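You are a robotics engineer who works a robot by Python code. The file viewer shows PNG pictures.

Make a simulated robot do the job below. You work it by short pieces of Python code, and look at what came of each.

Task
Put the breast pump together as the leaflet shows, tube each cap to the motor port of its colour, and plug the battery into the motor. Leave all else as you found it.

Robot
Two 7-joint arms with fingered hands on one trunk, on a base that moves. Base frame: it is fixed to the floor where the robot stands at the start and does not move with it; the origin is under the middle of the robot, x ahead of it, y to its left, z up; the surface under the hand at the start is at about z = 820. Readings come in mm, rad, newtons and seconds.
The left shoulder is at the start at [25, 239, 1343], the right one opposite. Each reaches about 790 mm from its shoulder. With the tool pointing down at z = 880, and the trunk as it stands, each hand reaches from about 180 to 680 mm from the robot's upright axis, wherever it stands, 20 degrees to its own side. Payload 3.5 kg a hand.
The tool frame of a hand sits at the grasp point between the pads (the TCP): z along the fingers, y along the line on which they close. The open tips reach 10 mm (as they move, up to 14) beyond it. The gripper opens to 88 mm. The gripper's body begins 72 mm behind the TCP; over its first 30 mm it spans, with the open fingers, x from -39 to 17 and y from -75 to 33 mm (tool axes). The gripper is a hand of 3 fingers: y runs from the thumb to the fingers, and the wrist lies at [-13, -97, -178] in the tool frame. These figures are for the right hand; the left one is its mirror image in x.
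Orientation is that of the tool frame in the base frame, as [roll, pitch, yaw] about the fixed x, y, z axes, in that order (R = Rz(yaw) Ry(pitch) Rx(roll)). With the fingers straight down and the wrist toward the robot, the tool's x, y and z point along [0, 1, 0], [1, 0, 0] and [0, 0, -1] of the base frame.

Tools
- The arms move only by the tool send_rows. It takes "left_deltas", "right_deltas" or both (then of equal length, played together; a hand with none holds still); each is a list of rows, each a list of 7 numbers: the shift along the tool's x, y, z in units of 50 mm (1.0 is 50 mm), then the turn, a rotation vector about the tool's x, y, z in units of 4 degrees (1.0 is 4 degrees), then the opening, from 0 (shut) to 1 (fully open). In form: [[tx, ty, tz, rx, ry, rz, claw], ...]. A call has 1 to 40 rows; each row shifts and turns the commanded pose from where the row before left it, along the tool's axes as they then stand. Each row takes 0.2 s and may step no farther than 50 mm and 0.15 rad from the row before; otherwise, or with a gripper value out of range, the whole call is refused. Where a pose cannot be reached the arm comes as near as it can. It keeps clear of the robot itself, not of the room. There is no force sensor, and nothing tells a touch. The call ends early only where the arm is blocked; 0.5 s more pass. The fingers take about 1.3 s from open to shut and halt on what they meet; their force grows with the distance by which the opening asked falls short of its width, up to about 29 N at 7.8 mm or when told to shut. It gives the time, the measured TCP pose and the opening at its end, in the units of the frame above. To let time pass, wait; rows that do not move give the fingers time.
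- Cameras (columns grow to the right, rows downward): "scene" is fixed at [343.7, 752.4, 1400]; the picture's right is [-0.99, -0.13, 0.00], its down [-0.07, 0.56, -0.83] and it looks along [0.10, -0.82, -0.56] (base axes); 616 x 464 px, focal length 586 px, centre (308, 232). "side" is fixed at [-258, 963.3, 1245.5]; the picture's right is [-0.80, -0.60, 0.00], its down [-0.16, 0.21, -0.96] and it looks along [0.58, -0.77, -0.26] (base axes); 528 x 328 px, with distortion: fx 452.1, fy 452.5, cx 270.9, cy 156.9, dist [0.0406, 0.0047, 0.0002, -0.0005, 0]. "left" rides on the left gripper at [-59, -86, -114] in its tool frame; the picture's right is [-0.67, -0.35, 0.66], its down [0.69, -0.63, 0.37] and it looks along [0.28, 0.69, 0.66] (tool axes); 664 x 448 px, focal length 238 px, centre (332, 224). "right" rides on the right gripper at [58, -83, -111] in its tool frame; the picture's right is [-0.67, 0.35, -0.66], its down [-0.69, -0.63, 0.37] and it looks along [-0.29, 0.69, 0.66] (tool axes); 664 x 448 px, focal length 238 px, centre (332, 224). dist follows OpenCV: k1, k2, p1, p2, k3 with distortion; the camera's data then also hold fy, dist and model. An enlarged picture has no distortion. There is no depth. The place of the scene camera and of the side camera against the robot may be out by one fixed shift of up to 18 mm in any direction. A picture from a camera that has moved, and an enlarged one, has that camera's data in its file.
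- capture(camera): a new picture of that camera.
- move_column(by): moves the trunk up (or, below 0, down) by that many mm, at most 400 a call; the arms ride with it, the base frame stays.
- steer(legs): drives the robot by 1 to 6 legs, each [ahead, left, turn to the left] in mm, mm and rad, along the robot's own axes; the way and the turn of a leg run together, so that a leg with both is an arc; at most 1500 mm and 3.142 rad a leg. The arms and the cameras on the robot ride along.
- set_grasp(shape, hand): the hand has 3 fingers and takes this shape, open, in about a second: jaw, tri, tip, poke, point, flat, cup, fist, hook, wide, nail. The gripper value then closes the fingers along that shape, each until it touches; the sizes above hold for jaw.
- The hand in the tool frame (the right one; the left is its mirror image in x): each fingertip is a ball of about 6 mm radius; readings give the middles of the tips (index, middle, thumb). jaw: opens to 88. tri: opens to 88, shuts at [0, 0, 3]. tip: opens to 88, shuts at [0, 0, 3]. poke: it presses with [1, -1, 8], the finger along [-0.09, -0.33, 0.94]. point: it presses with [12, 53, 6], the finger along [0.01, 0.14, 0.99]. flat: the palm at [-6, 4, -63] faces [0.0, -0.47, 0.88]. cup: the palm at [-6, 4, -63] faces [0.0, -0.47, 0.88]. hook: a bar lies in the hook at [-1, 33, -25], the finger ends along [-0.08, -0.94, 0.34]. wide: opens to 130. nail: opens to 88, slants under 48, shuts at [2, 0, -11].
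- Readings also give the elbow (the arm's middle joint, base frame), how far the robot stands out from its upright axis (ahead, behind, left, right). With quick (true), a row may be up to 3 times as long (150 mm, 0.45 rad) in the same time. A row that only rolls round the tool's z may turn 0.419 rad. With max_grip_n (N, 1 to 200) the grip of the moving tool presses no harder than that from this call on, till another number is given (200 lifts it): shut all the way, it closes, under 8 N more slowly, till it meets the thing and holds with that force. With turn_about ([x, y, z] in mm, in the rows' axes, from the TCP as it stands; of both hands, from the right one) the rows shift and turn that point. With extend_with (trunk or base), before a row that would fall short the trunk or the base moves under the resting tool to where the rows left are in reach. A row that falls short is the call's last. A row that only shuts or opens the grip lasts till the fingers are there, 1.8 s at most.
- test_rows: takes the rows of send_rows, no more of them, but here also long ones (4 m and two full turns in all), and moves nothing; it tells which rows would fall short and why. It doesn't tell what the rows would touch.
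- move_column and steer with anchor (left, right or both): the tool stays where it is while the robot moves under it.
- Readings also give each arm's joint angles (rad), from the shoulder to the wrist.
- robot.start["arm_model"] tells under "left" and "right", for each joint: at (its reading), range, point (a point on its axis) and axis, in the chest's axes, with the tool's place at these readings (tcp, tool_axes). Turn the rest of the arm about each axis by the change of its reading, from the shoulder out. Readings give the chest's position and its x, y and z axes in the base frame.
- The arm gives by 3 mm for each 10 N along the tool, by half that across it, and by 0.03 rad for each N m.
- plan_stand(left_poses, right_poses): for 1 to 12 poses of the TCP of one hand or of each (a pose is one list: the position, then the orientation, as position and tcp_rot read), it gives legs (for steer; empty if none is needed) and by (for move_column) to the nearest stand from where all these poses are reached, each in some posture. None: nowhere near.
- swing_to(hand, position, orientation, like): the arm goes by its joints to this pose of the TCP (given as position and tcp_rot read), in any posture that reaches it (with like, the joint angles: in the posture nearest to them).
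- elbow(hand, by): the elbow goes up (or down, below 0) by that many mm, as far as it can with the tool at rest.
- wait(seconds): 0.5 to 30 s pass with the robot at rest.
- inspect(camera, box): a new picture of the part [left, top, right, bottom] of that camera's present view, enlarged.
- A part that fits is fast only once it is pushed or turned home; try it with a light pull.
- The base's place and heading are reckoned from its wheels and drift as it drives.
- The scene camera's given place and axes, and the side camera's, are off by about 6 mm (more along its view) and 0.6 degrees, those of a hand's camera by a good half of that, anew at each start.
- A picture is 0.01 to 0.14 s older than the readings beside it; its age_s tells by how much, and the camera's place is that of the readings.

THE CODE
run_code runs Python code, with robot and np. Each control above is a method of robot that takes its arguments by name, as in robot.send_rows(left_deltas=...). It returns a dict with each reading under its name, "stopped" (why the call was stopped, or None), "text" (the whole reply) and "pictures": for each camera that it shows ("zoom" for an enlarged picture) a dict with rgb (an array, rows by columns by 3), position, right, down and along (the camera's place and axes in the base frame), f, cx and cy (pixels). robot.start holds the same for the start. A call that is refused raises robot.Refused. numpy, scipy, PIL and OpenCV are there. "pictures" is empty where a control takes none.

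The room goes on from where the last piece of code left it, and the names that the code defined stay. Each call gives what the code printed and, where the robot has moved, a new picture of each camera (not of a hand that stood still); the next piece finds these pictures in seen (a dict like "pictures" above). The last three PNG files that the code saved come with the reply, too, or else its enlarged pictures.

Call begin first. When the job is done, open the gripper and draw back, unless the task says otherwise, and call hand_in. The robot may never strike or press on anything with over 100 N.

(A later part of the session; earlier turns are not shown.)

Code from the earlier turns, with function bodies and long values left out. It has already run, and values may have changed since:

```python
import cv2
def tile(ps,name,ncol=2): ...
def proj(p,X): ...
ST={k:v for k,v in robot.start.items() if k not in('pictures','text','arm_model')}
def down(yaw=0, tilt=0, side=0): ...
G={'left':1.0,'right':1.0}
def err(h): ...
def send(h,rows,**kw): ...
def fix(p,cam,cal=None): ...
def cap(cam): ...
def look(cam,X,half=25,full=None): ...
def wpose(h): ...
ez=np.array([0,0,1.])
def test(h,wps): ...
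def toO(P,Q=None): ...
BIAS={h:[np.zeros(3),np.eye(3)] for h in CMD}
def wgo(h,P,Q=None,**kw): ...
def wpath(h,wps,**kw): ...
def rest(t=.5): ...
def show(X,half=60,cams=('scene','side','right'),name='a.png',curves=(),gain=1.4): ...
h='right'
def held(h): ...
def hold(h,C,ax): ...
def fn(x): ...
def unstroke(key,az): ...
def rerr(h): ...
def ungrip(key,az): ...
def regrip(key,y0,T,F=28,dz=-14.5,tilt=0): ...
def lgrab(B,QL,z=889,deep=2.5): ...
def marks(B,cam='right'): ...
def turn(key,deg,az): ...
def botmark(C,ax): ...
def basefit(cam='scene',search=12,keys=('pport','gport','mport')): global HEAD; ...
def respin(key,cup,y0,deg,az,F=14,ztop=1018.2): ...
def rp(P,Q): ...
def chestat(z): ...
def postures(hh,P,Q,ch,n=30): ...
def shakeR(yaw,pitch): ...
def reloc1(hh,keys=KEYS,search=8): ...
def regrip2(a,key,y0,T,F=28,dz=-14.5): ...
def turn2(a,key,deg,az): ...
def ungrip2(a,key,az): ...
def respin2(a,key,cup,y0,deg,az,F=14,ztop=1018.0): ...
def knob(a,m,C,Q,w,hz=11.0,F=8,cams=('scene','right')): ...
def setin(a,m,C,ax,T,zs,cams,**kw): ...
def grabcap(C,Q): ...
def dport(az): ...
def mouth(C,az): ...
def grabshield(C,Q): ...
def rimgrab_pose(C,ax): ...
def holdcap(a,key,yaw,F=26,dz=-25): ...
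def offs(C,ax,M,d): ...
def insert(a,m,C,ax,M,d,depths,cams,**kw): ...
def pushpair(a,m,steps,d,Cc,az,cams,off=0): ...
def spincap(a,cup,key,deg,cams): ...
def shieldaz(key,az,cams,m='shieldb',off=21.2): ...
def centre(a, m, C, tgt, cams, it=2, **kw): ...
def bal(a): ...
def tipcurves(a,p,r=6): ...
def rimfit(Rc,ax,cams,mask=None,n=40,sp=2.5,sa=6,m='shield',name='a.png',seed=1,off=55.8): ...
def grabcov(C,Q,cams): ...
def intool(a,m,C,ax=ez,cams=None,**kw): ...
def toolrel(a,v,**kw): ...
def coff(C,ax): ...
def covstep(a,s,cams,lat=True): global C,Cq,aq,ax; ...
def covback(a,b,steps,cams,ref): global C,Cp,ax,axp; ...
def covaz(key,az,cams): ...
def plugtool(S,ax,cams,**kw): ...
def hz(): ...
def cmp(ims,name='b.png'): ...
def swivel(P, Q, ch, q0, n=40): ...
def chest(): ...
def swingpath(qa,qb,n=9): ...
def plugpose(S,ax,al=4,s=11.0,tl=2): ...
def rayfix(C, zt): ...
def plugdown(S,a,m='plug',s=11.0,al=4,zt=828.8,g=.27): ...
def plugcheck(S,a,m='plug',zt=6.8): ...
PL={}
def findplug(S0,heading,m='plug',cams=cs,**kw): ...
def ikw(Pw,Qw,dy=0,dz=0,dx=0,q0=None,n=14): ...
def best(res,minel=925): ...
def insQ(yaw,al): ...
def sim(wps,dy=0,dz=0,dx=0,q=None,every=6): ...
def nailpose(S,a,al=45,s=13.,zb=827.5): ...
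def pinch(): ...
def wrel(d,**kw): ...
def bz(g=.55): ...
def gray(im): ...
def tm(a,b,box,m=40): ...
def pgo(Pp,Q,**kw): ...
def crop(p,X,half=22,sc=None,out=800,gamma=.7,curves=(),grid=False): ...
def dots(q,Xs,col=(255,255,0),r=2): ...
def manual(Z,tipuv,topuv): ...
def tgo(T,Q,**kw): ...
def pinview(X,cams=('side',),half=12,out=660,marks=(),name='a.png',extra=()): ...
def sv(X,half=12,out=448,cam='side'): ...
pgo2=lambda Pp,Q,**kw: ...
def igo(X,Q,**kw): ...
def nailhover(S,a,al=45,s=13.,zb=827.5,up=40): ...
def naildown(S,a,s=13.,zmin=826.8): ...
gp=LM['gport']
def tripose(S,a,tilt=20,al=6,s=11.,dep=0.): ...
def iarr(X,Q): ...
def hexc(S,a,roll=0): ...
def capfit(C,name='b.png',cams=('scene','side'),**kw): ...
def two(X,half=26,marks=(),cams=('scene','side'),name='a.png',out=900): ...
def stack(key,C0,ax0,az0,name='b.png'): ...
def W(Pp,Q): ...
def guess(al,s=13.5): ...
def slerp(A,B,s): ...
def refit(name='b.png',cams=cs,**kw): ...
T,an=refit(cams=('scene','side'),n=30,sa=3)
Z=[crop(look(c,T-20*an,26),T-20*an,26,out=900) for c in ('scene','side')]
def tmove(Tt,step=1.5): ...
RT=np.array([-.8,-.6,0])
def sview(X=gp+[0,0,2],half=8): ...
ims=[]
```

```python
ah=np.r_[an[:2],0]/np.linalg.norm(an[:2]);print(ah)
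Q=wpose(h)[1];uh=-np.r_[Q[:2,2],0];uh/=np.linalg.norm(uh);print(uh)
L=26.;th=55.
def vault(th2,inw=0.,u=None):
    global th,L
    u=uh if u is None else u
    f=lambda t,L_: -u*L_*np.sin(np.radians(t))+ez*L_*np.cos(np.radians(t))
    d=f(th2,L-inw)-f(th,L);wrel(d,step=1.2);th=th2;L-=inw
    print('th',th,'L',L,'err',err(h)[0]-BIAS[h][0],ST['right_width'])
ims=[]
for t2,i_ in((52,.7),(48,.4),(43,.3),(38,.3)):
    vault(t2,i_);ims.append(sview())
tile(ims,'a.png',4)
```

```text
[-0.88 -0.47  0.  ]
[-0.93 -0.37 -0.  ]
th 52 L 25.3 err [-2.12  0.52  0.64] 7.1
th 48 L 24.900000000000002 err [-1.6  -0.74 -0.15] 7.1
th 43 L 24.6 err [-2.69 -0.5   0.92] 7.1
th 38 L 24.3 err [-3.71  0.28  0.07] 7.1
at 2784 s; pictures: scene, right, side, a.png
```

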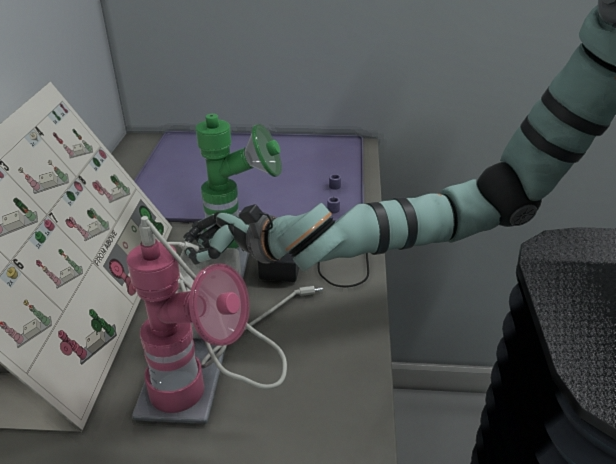

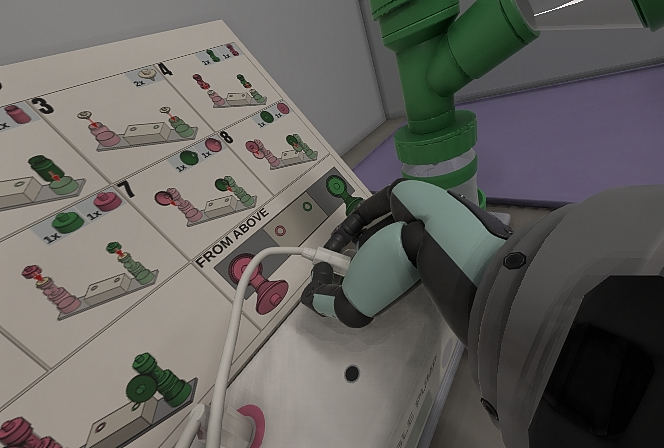

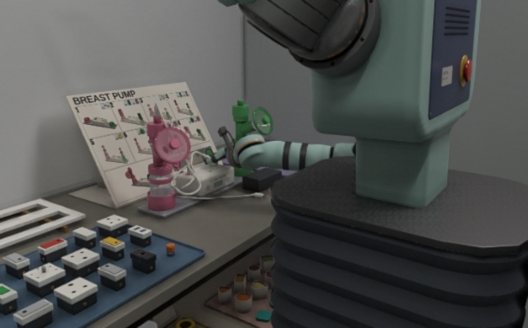

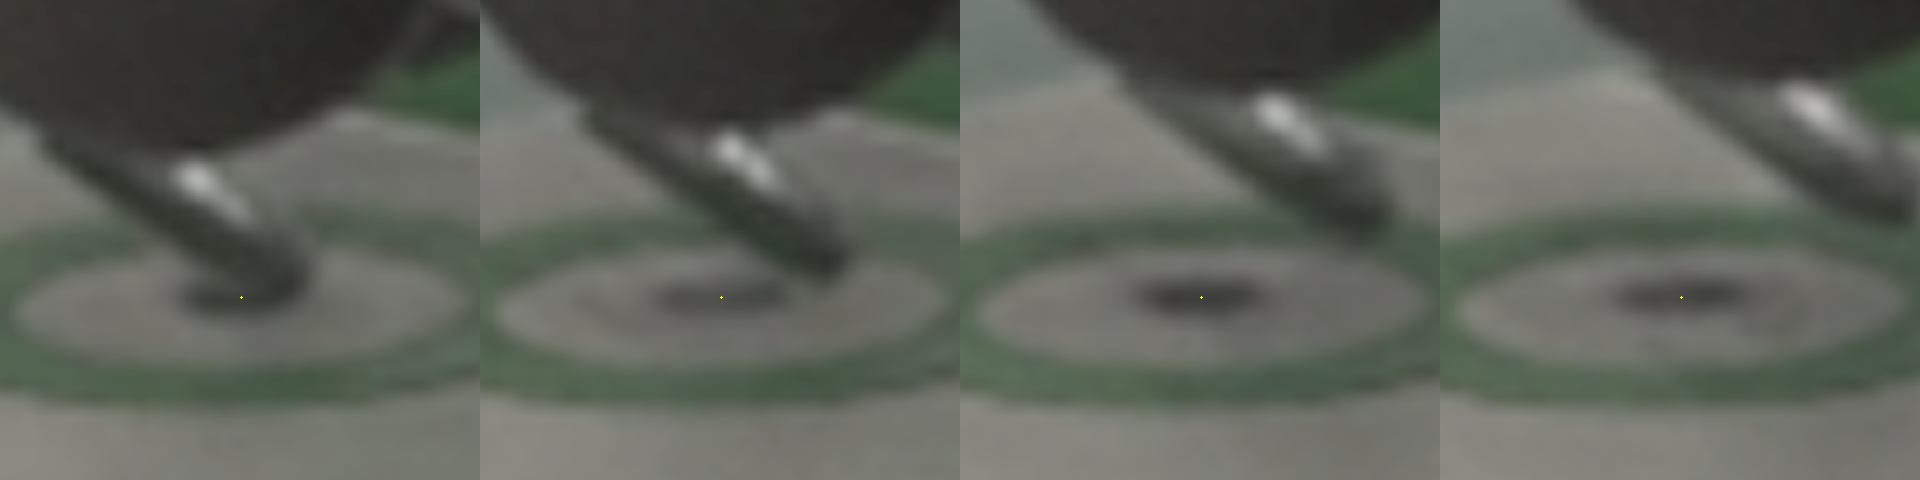

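```python
wrel([0,0,8],step=4)
Q1=insQ(22,24);Q0=down(-21,0,0)
wpath(h,[W([560,108,915],Q1),W([520,105,918],slerp(Q1,Q0,.5)),W([480,100,905],Q0),W([455,95,890],down(5,0,0))],step=10,astep=4,quiet=True);rest(1)
print(ST['right_width'],pinch())
show([470,190,850],150,name='c.png',gain=1.2,cams=('scene','side'))
```

```text
7.4 [450.28  95.75 890.31]
at 2794 s; pictures: scene, right, side, c.png
```

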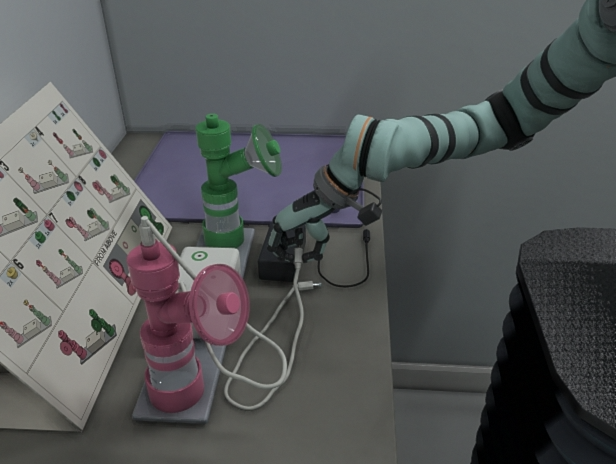

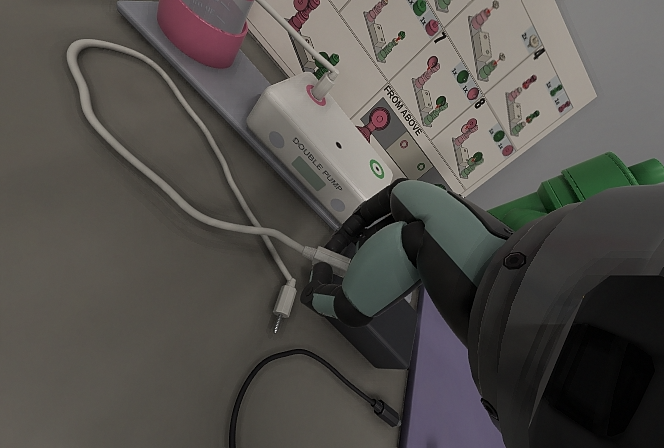

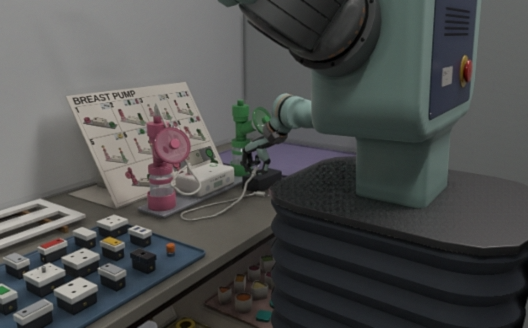

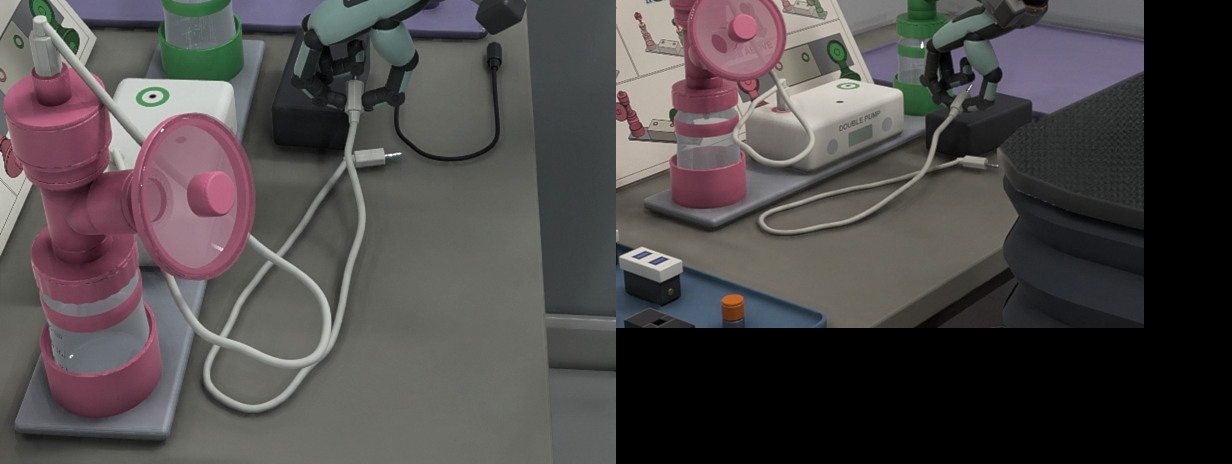

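```python
def topview(p,x0=330,x1=630,y0=-120,y1=400,z=823,s=2.5,gain=1.5,grid=True):
    xs=np.arange(x1,x0,-1/s);ys=np.arange(y1,y0,-1/s);Y,X=np.meshgrid(ys,xs)
    uv=proj(p,np.c_[X.ravel(),Y.ravel(),np.full(X.size,z)]).reshape(*X.shape,2).astype(np.float32)-.5
    im=cv2.remap(np.asarray(p['rgb']),uv[...,0],uv[...,1],cv2.INTER_CUBIC);im=np.clip(im*gain,0,255).astype(np.uint8)
    if grid:
        for x in range(int(np.ceil(x0/50)*50),x1,50):
            r=int((x1-x)*s);cv2.line(im,(0,r),(im.shape[1],r),(255,255,0),1);cv2.putText(im,str(x),(2,r-3),0,.5,(255,255,0),1)
        for y in range(int(np.ceil(y0/50)*50),y1,50):
            c=int((y1-y)*s);cv2.line(im,(c,0),(c,im.shape[0]),(255,255,0),1);cv2.putText(im,str(y),(c+2,14),0,.5,(255,255,0),1)
    return im
pz=fix(robot.inspect(camera='scene',box=[120,190,440,431])['pictures']['zoom'],'scene')
tile([topview(pz),topview(cap('right'))],'a.png',1)
T,an=refit();print(an)
```

```text
plug score 90/151 C [452.96  84.77 895.91] ax [  5.17 -57.02  32.47]
tip [454.02  74.88 902.24] tilt from vertical 122.5 tool (array([-18.39,  -0.15, -22.58]), array([-0.84,  0.02, -0.54]))
[ 0.09 -0.84  0.54]
at 2794 s; pictures: a.png, b.png
```

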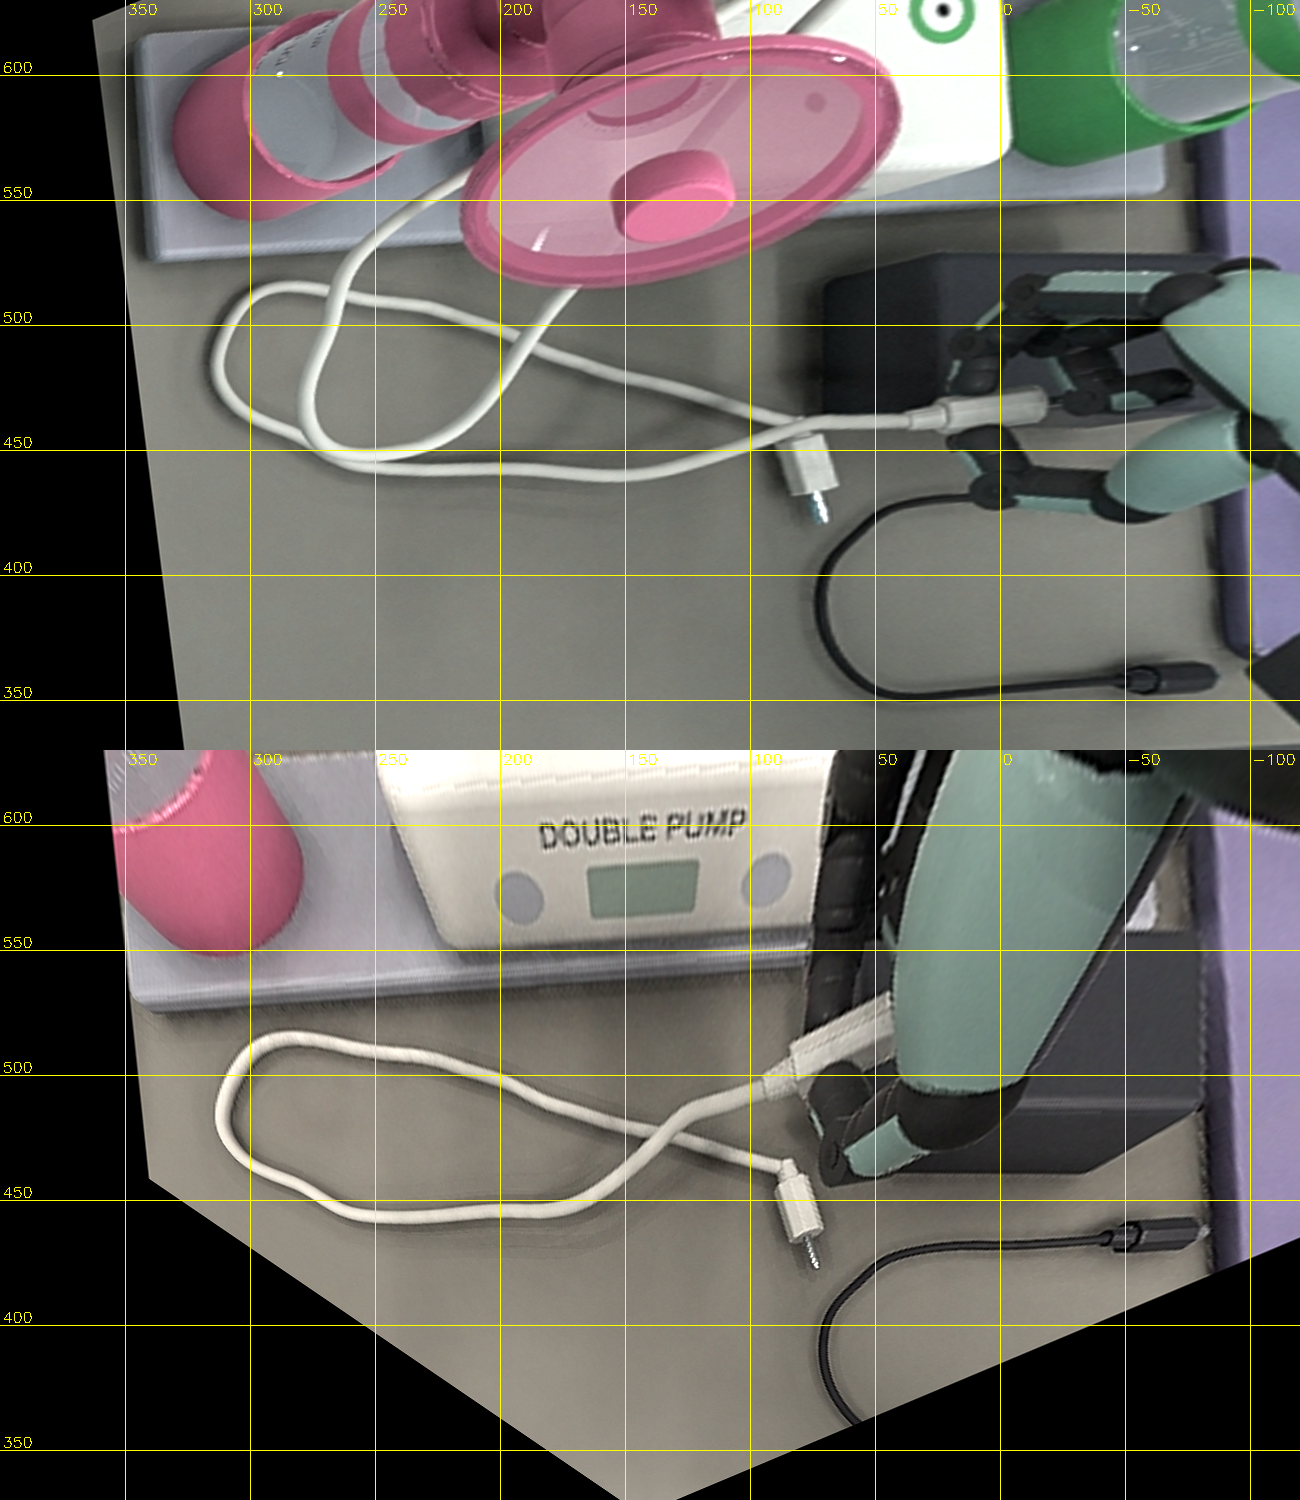

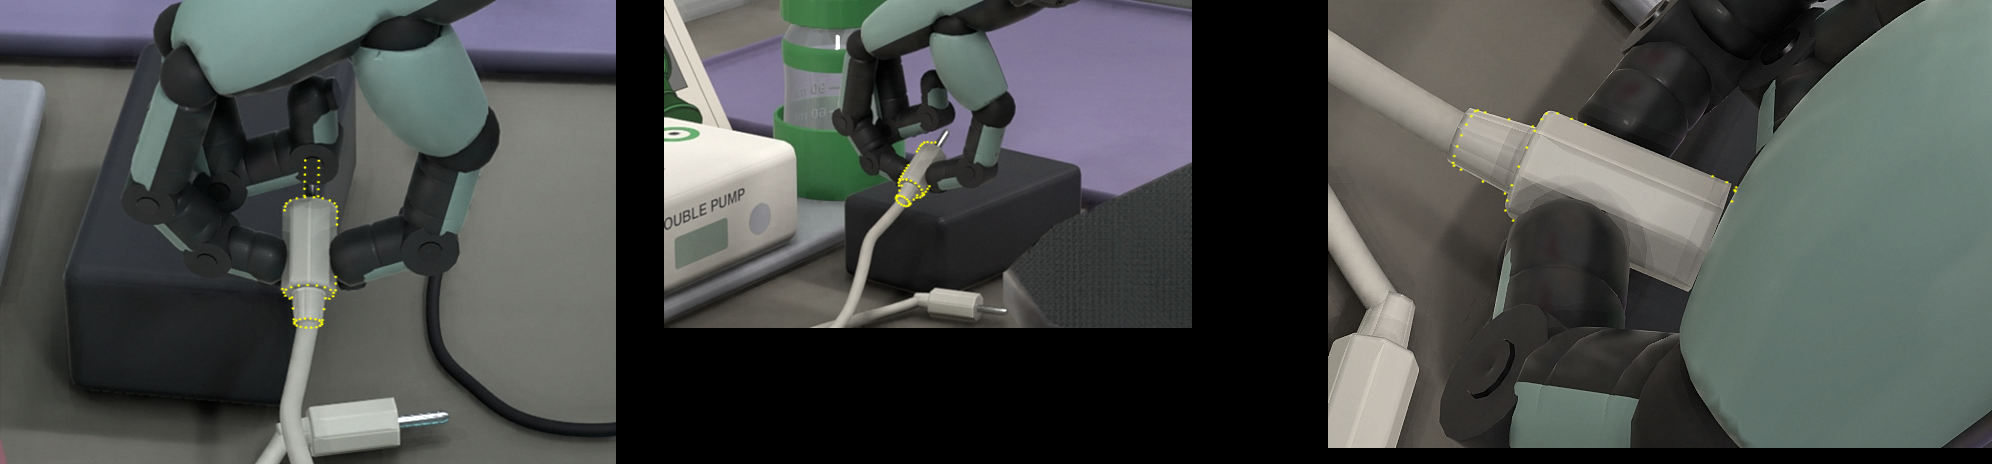

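```python
wps=[W([440,125,880],down(30,0,0)),W([455,150,865],down(60,0,0)),W([492,147,850],down(78,0,0))]
sim(wps);print(test(h,[toO(*w) for w in wps]))
```

```text
P [441.0, 124.0, 869.0] q [0.33, 0.8, -0.66, 1.97, 0.89, -1.22, 0.76] el [166.0, -144.0, 1048.0] minmargin 0.52 minel 1027
  P [456.0, 149.0, 854.0] q [0.54, 0.83, -0.82, 1.73, 1.35, -0.99, -0.0] el [216.0, -138.0, 1076.0] minmargin 0.56 minel 1052
  P [494.0, 147.0, 839.0] q [0.68, 0.73, -0.84, 1.39, 1.77, -1.1, -0.6] el [253.0, -106.0, 1081.0] minmargin 0.83 minel 1078
every row is in reach
at 2794 s; pictures: scene, side
```

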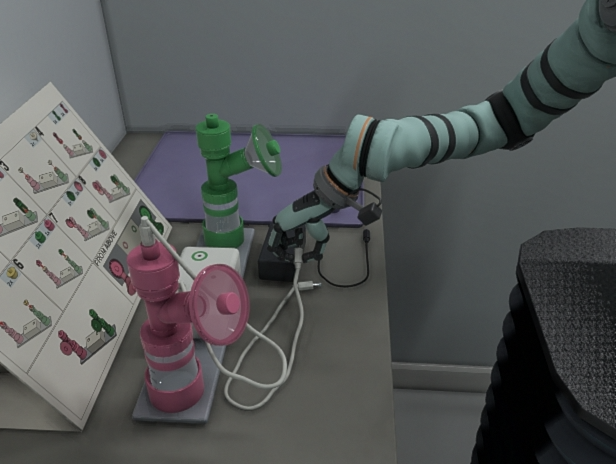

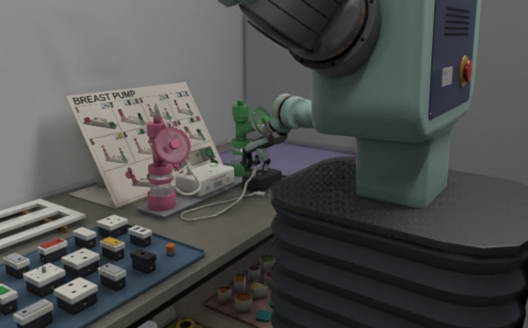

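```python
wps=[W([435,125,875],down(30,0,0)),W([432,155,850],down(55,0,-5)),W([440,158,836],down(70,0,-10)),W([450,156,834],down(78,0,-25))]
for P,Q in wps: print('cam',(P+Q@[58,-83,-111]).round(),'wrist',(P+Q@[-13,-97,-178]).round())
wpath(h,wps,step=8,astep=4,quiet=True);rest(1)
print(ST['right_width'],pinch())
pz=fix(robot.inspect(camera='scene',box=[120,190,440,431])['pictures']['zoom'],'scene')
tile([topview(pz,y0=0,x1=580)],'a.png',1)
show(pinch(),40,name='c.png',gain=1.4)
```

```text
cam [335. 132. 975.] wrist [ 358.   64. 1042.]
cam [331. 124. 944.] wrist [ 376.   76. 1017.]
cam [343. 105. 924.] wrist [ 393.   72. 1003.]
cam [342.  94. 901.] wrist [374.  73. 991.]
7.8 [445.57 154.93 834.29]
at 2801 s; pictures: scene, right, side, a.png, c.png
```

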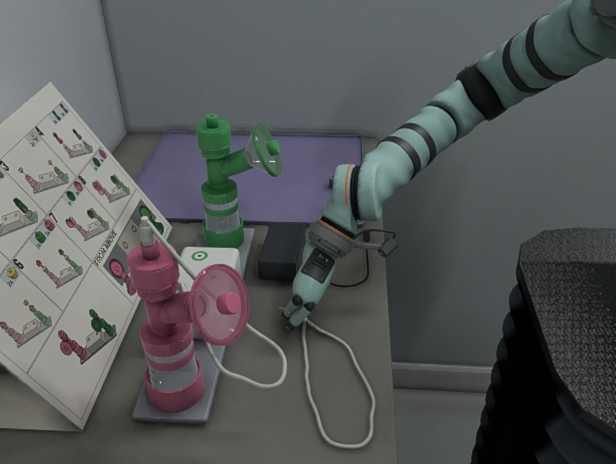

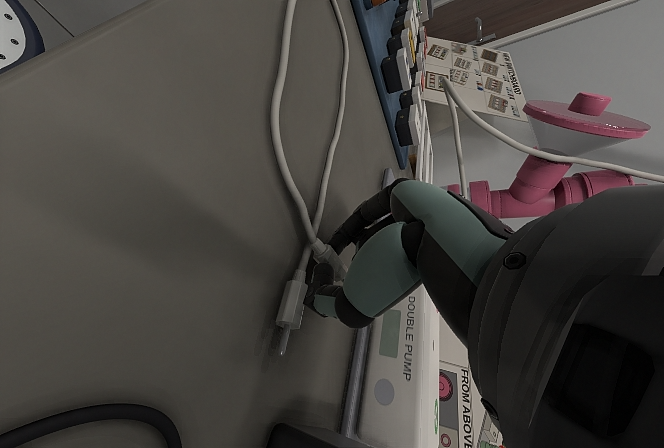

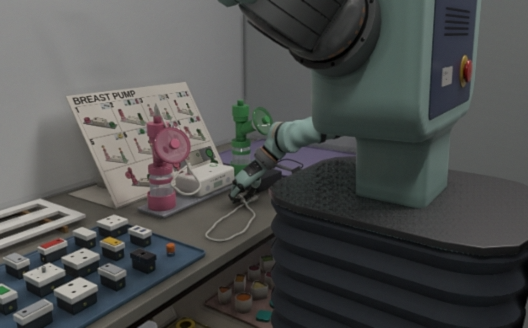

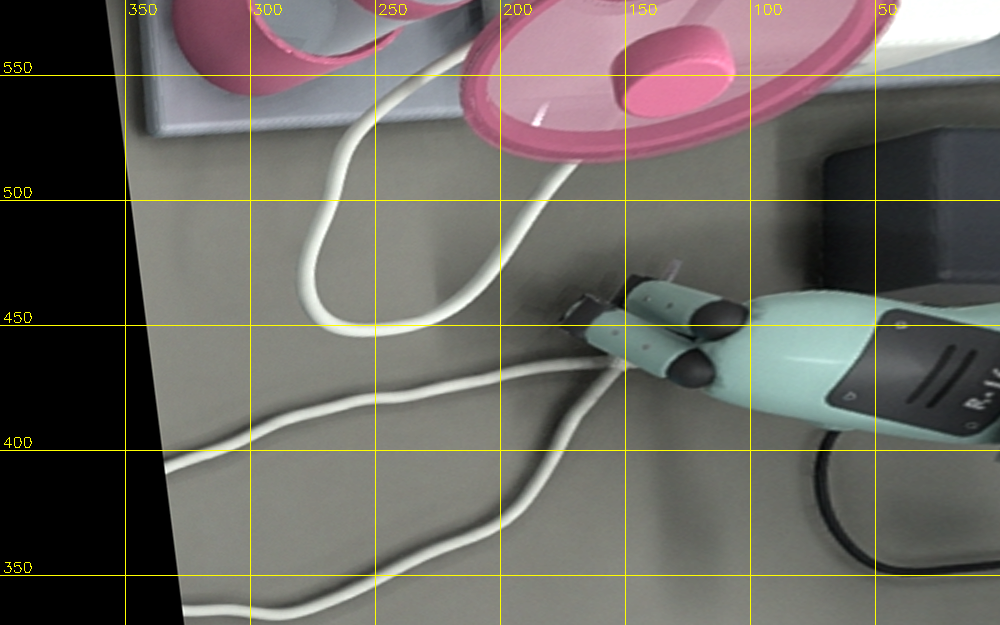

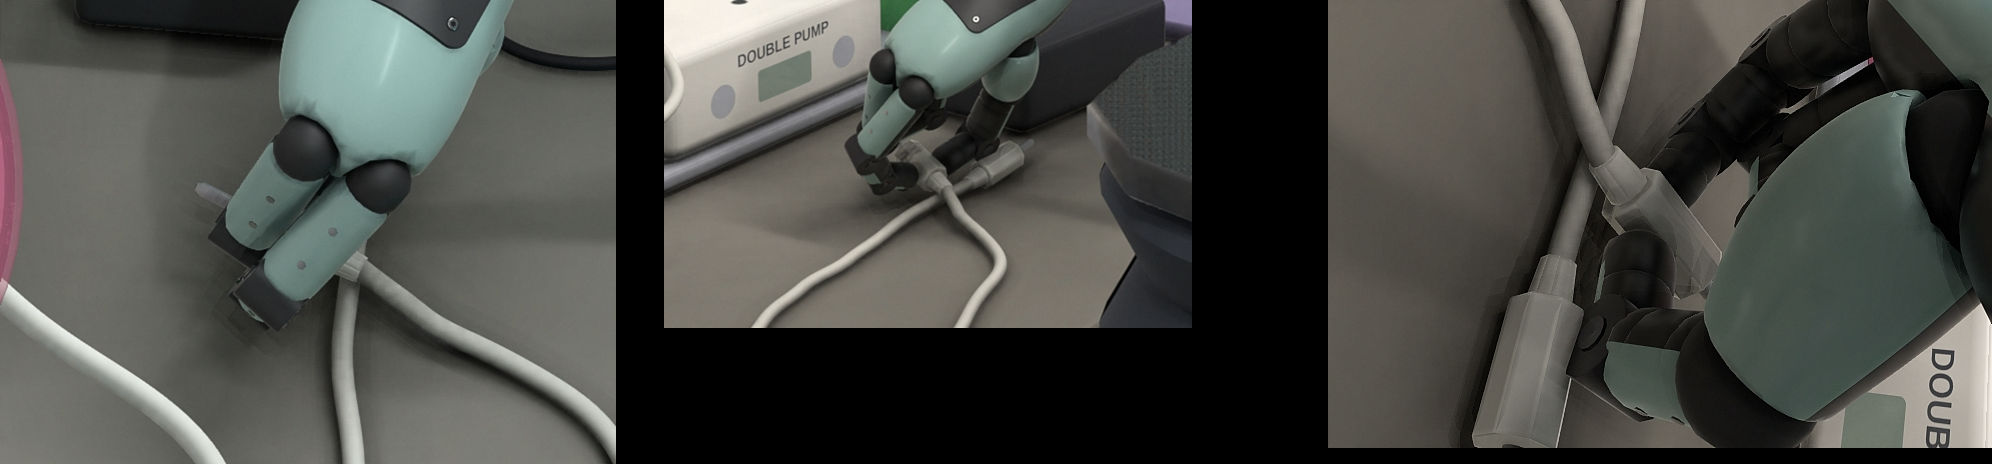

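```python
wrel([1,6,0],step=2);wrel([0,0,-5],step=1.5);rest(1);print(pinch(),err(h)[0]-BIAS[h][0],ST['right_width'])
show(pinch(),30,name='c.png',gain=1.7)
```

```text
[447.51 161.43 828.05] [-2.35  0.95 -0.73] 7.9
at 2808 s; pictures: scene, right, side, c.png
```

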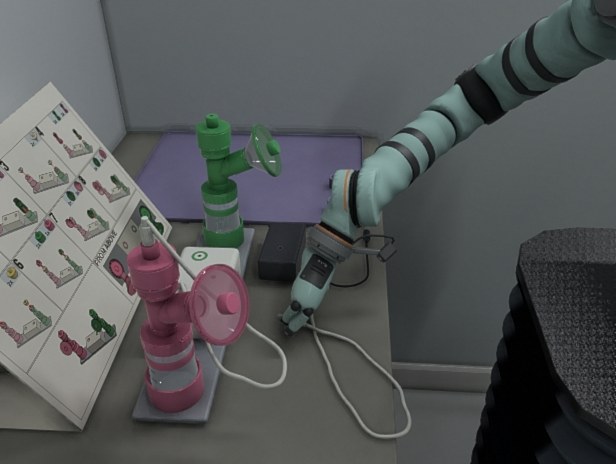

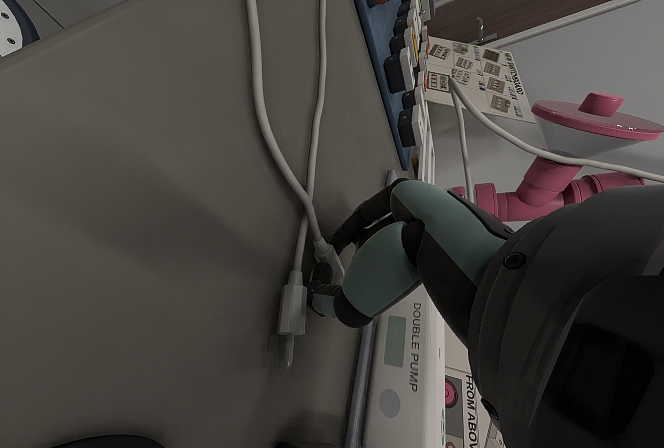

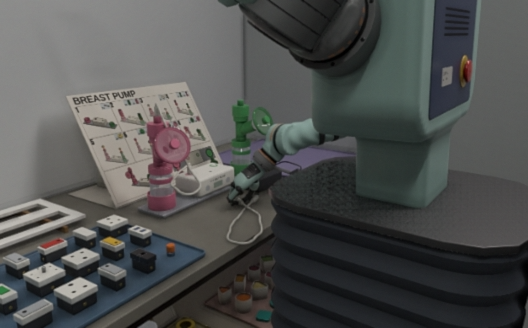

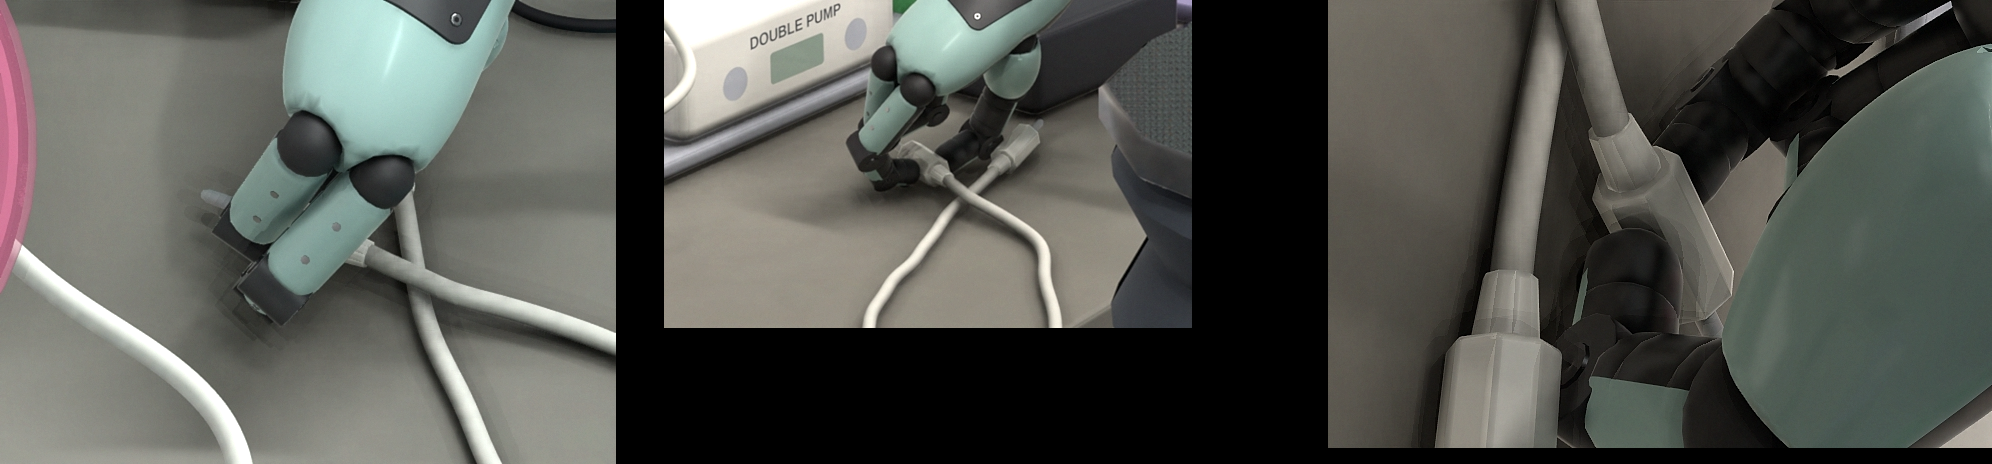

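```python
wrel([0,0,7],step=2)
wpath(h,[W([455,158,837],down(62,0,-20)),W([458,156,837],down(48,0,-15))],step=6,astep=3,quiet=True);rest(2)
print(pinch(),ST['right_width'])
show(pinch(),45,name='c.png',gain=1.6)
```

```text
[453.01 155.52 836.21] 7.8
at 2814 s; pictures: scene, right, side, c.png
```

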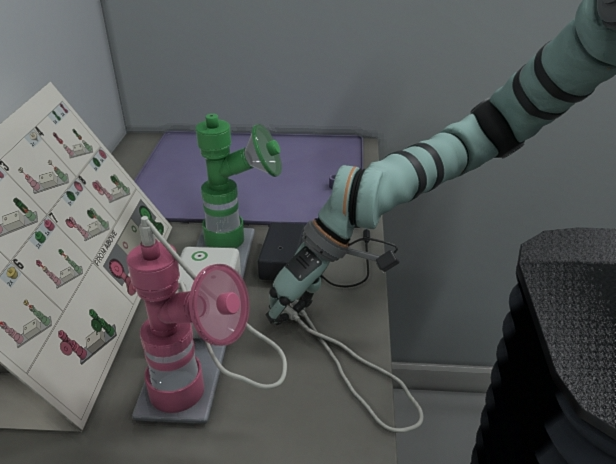

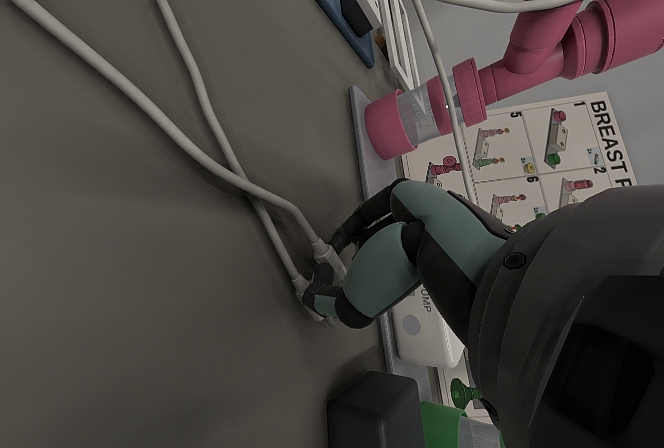

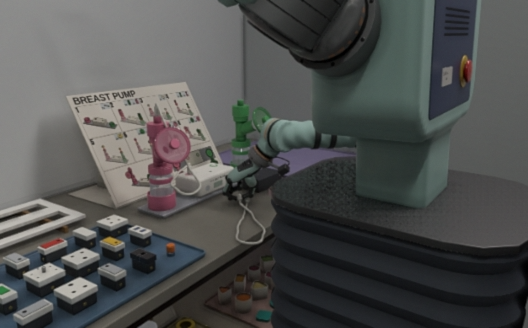

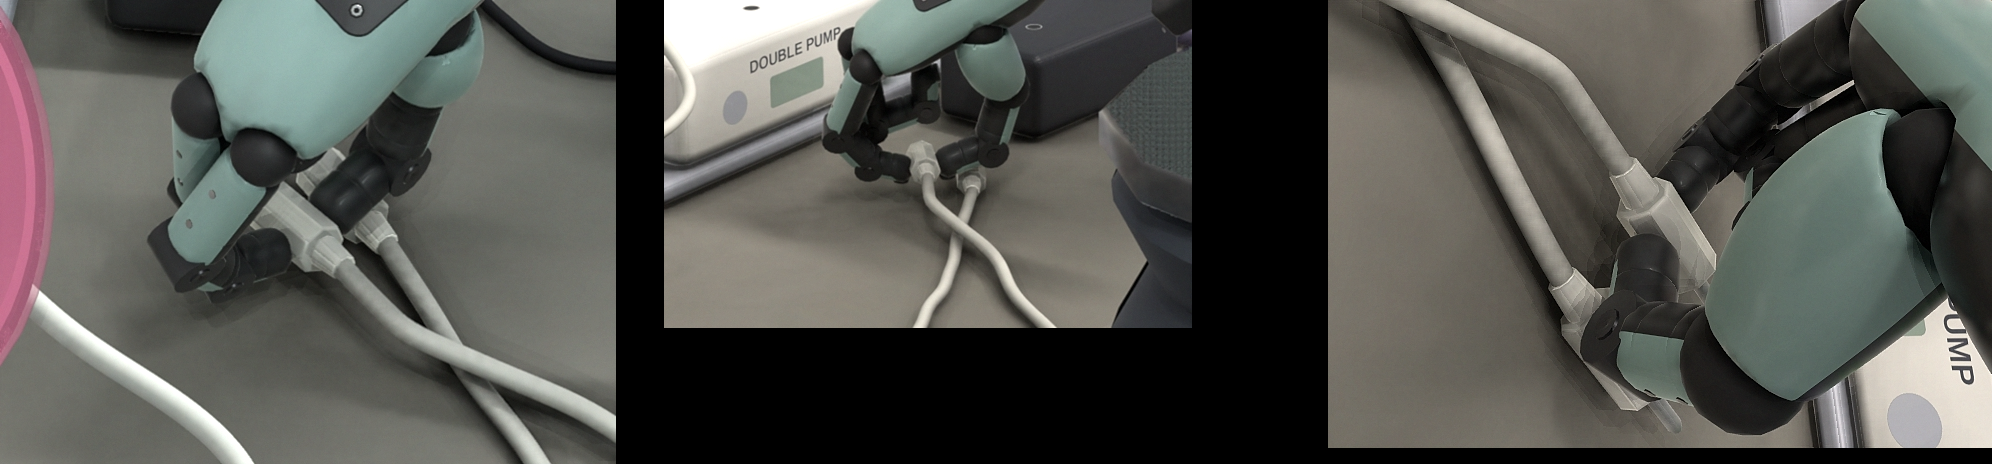

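```python
wpath(h,[W([450,152,852],down(45,0,-15)),W([425,130,852],down(15,0,-10)),W([405,112,845],down(-12,0,-5))],step=7,astep=4,quiet=True);rest(2)
print(pinch(),ST['right_width'])
def tv(name='a.png',**kw):
    pz=fix(robot.inspect(camera='scene',box=[130,200,450,441])['pictures']['zoom'],'scene')
    tile([topview(pz,**{**dict(x0=290,x1=600,y0=-100,y1=400),**kw})],name,1)
tv()
```

```text
[400.62 112.48 845.37] 7.8
at 2820 s; pictures: scene, right, side, a.png
```

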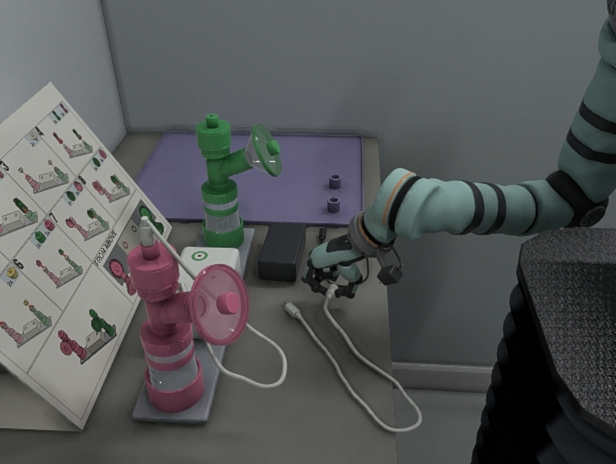

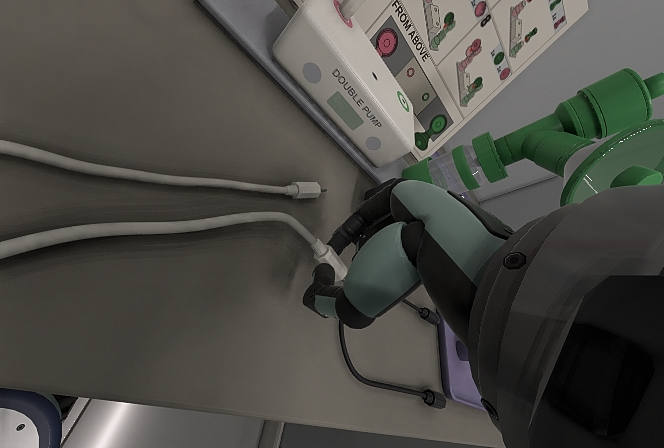

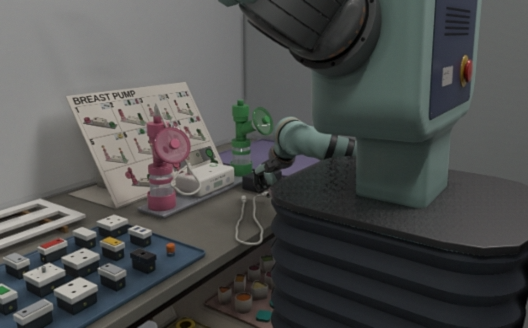

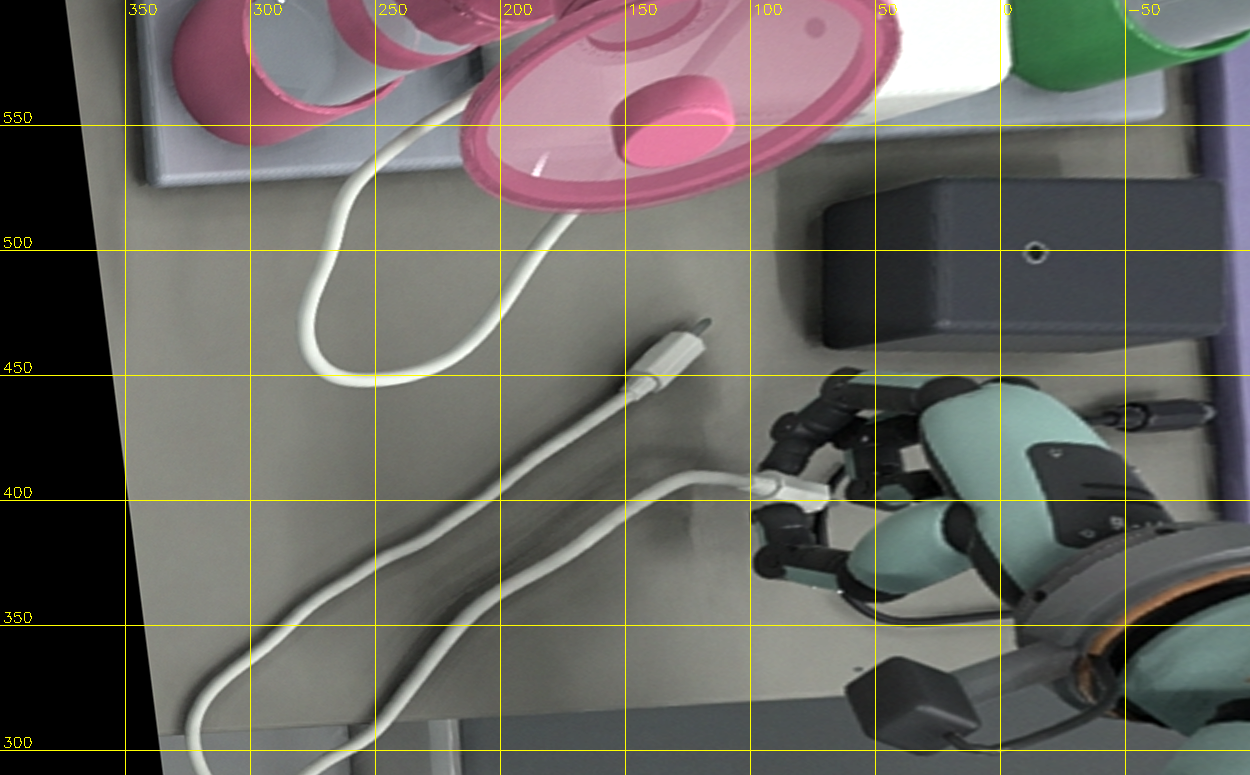

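```python
wpath(h,[W([408,104,840],down(15,0,-15)),W([406,106,831],down(18,0,-25))],step=5,astep=3,quiet=True);rest()
wrel([0,0,828.3-pinch()[2]],step=1.5);print(pinch(),err(h)[0]-BIAS[h][0])
send(h,[[0,0,0,0,0,0,g] for g in (.03,.08,.14,.2,.22,.22)],max_grip_n=5);G[h]=.22;rest()
wrel([0,0,25],step=4);wgo(h,[420,110,910],down(10,0,-10),step=10,quiet=True);rest(1)
tv()
```

```text
[401.51 103.61 827.79] [-2.33 -2.49 -0.15]
at 2833 s; pictures: scene, right, side, a.png
```

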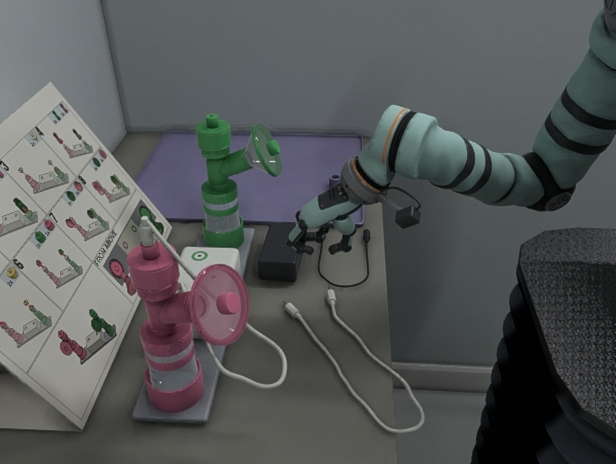

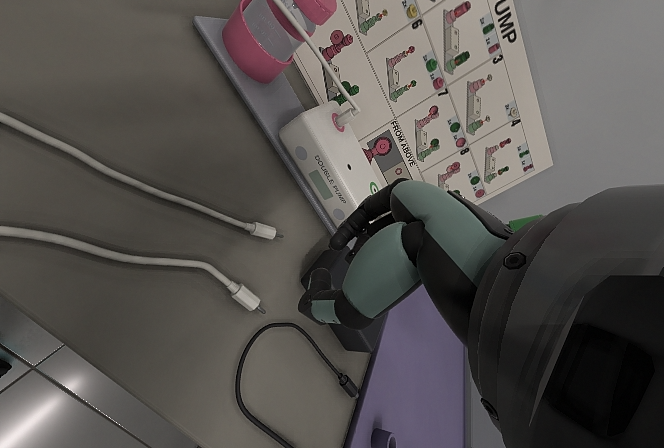

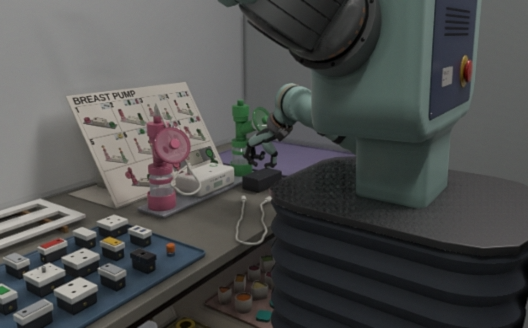

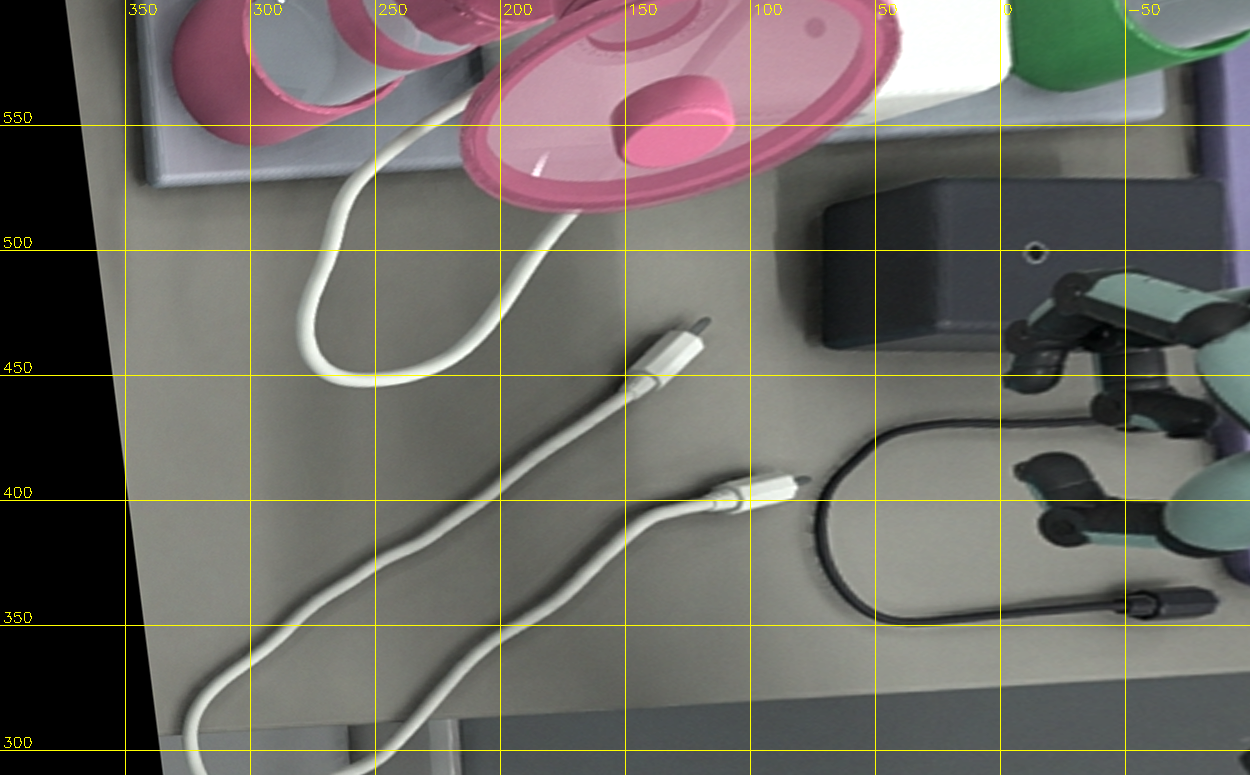

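```python
S,a=findplug([462,127,825.5],38);hd=np.degrees(np.arctan2(a[0],-a[1]));print(S,a,hd);PL['A']=(S,a)
Pg,Qg=nailpose(S,a)
print('cam',Pg+Qg@[58,-83,-111],'wrist',Pg+Qg@[-13,-97,-178])
wps=[(Pg+[0,0,40],Qg),(Pg,Qg),W([456,135,865],Qg),W([475,128,890],down(20,0,-25)),W([510,120,915],down(-21,0,0)),W([570,105,925],insQ(20,45)),W([597.6,98.1,894],insQ(20,45))]
for dx,dy in((0,0),(-35,0),(-35,-60)):
    print(dx,dy);sim(wps,dx=dx,dy=dy)
```

```text
plug score 143/239 C [462.8  129.47 825.18] ax [ 43.82 -46.17   0.57]
[462.8  129.47 825.18] [ 0.69 -0.72  0.01] 43.826504356049064
cam [317.49 161.   858.12] wrist [309.35 149.27 955.7 ]
0 0
  P [460.0, 132.0, 861.0] q [0.29, 0.59, -0.86, 1.95, 0.08, -1.38, 0.57] el [153.0, -91.0, 1006.0] minmargin 0.36 minel 972
  P [460.0, 132.0, 821.0] q [0.29, 0.57, -0.91, 1.82, -0.04, -1.26, 0.62] el [150.0, -85.0, 1001.0] minmargin 0.61 minel 1001
  P [462.0, 128.0, 858.0] q [0.29, 0.6, -0.86, 1.94, 0.07, -1.36, 0.57] el [153.0, -94.0, 1007.0] minmargin 0.57 minel 1003
  P [477.0, 122.0, 880.0] q [0.29, 0.39, -0.54, 1.91, 0.39, -1.69, 0.75] el [157.0, -40.0, 985.0] minmargin 0.57 minel 985
  P [509.0, 119.0, 904.0] q [0.34, 0.07, -0.19, 1.8, 0.33, -1.88, 1.24] el [166.0, 48.0, 973.0] minmargin 0.47 minel 973
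  P [576.0, 107.0, 916.0] q [0.28, -0.1, -0.09, 1.67, -0.31, -1.33, 2.12] el [144.0, 91.0, 969.0] minmargin 0.30 minel 967
  P [604.0, 100.0, 885.0] q [0.35, -0.05, -0.08, 1.47, -0.34, -1.22, 2.19] el [167.0, 79.0, 975.0] minmargin 0.32 minel 970
-35 0
  P [460.0, 132.0, 861.0] q [0.37, 0.57, -0.84, 1.84, 0.12, -1.32, 0.53] el [141.0, -83.0, 1011.0] minmargin 0.36 minel 972
  P [460.0, 132.0, 821.0] q [0.36, 0.55, -0.89, 1.71, -0.0, -1.2, 0.58] el [138.0, -75.0, 1006.0] minmargin 0.71 minel 1006
  P [462.0, 128.0, 858.0] q [0.37, 0.58, -0.84, 1.83, 0.11, -1.3, 0.53] el [142.0, -85.0, 1013.0] minmargin 0.68 minel 1008
  P [477.0, 122.0, 880.0] q [0.39, 0.39, -0.54, 1.78, 0.42, -1.62, 0.73] el [151.0, -35.0, 995.0] minmargin 0.68 minel 995
  P [509.0, 119.0, 904.0] q [0.44, 0.1, -0.18, 1.66, 0.35, -1.82, 1.25] el [162.0, 43.0, 987.0] minmargin 0.50 minel 986
  P [576.0, 107.0, 916.0] q [0.4, -0.06, -0.07, 1.52, -0.29, -1.31, 2.16] el [143.0, 85.0, 980.0] minmargin 0.34 minel 978
  P [604.0, 100.0, 885.0] q [0.47, -0.01, -0.07, 1.3, -0.34, -1.18, 2.24] el [167.0, 75.0, 991.0] minmargin 0.36 minel 983
-35 -60
  P [460.0, 132.0, 861.0] q [0.45, 0.43, -0.92, 1.76, 0.1, -1.43, 0.6] el [163.0, -97.0, 1002.0] minmargin 0.37 minel 971
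  P [460.0, 132.0, 821.0] q [0.45, 0.41, -0.98, 1.63, -0.0, -1.31, 0.66] el [160.0, -92.0, 999.0] minmargin 0.80 minel 999
  P [462.0, 128.0, 858.0] q [0.45, 0.44, -0.92, 1.75, 0.1, -1.41, 0.6] el [163.0, -100.0, 1004.0] minmargin 0.76 minel 1001
  P [477.0, 122.0, 880.0] q [0.45, 0.24, -0.59, 1.7, 0.33, -1.69, 0.79] el [163.0, -48.0, 991.0] minmargin 0.64 minel 991
  P [509.0, 119.0, 904.0] q [0.49, -0.03, -0.23, 1.58, 0.23, -1.83, 1.31] el [168.0, 25.0, 993.0] minmargin 0.37 minel 988
  P [576.0, 107.0, 916.0] q [0.45, -0.14, -0.14, 1.43, -0.39, -1.36, 2.29] el [151.0, 54.0, 989.0] minmargin 0.26 minel 985
  P [604.0, 100.0, 885.0] q [0.53, -0.09, -0.13, 1.21, -0.42, -1.24, 2.37] el [176.0, 44.0, 1001.0] minmargin 0.28 minel 992
at 2833 s; pictures: a.png
```

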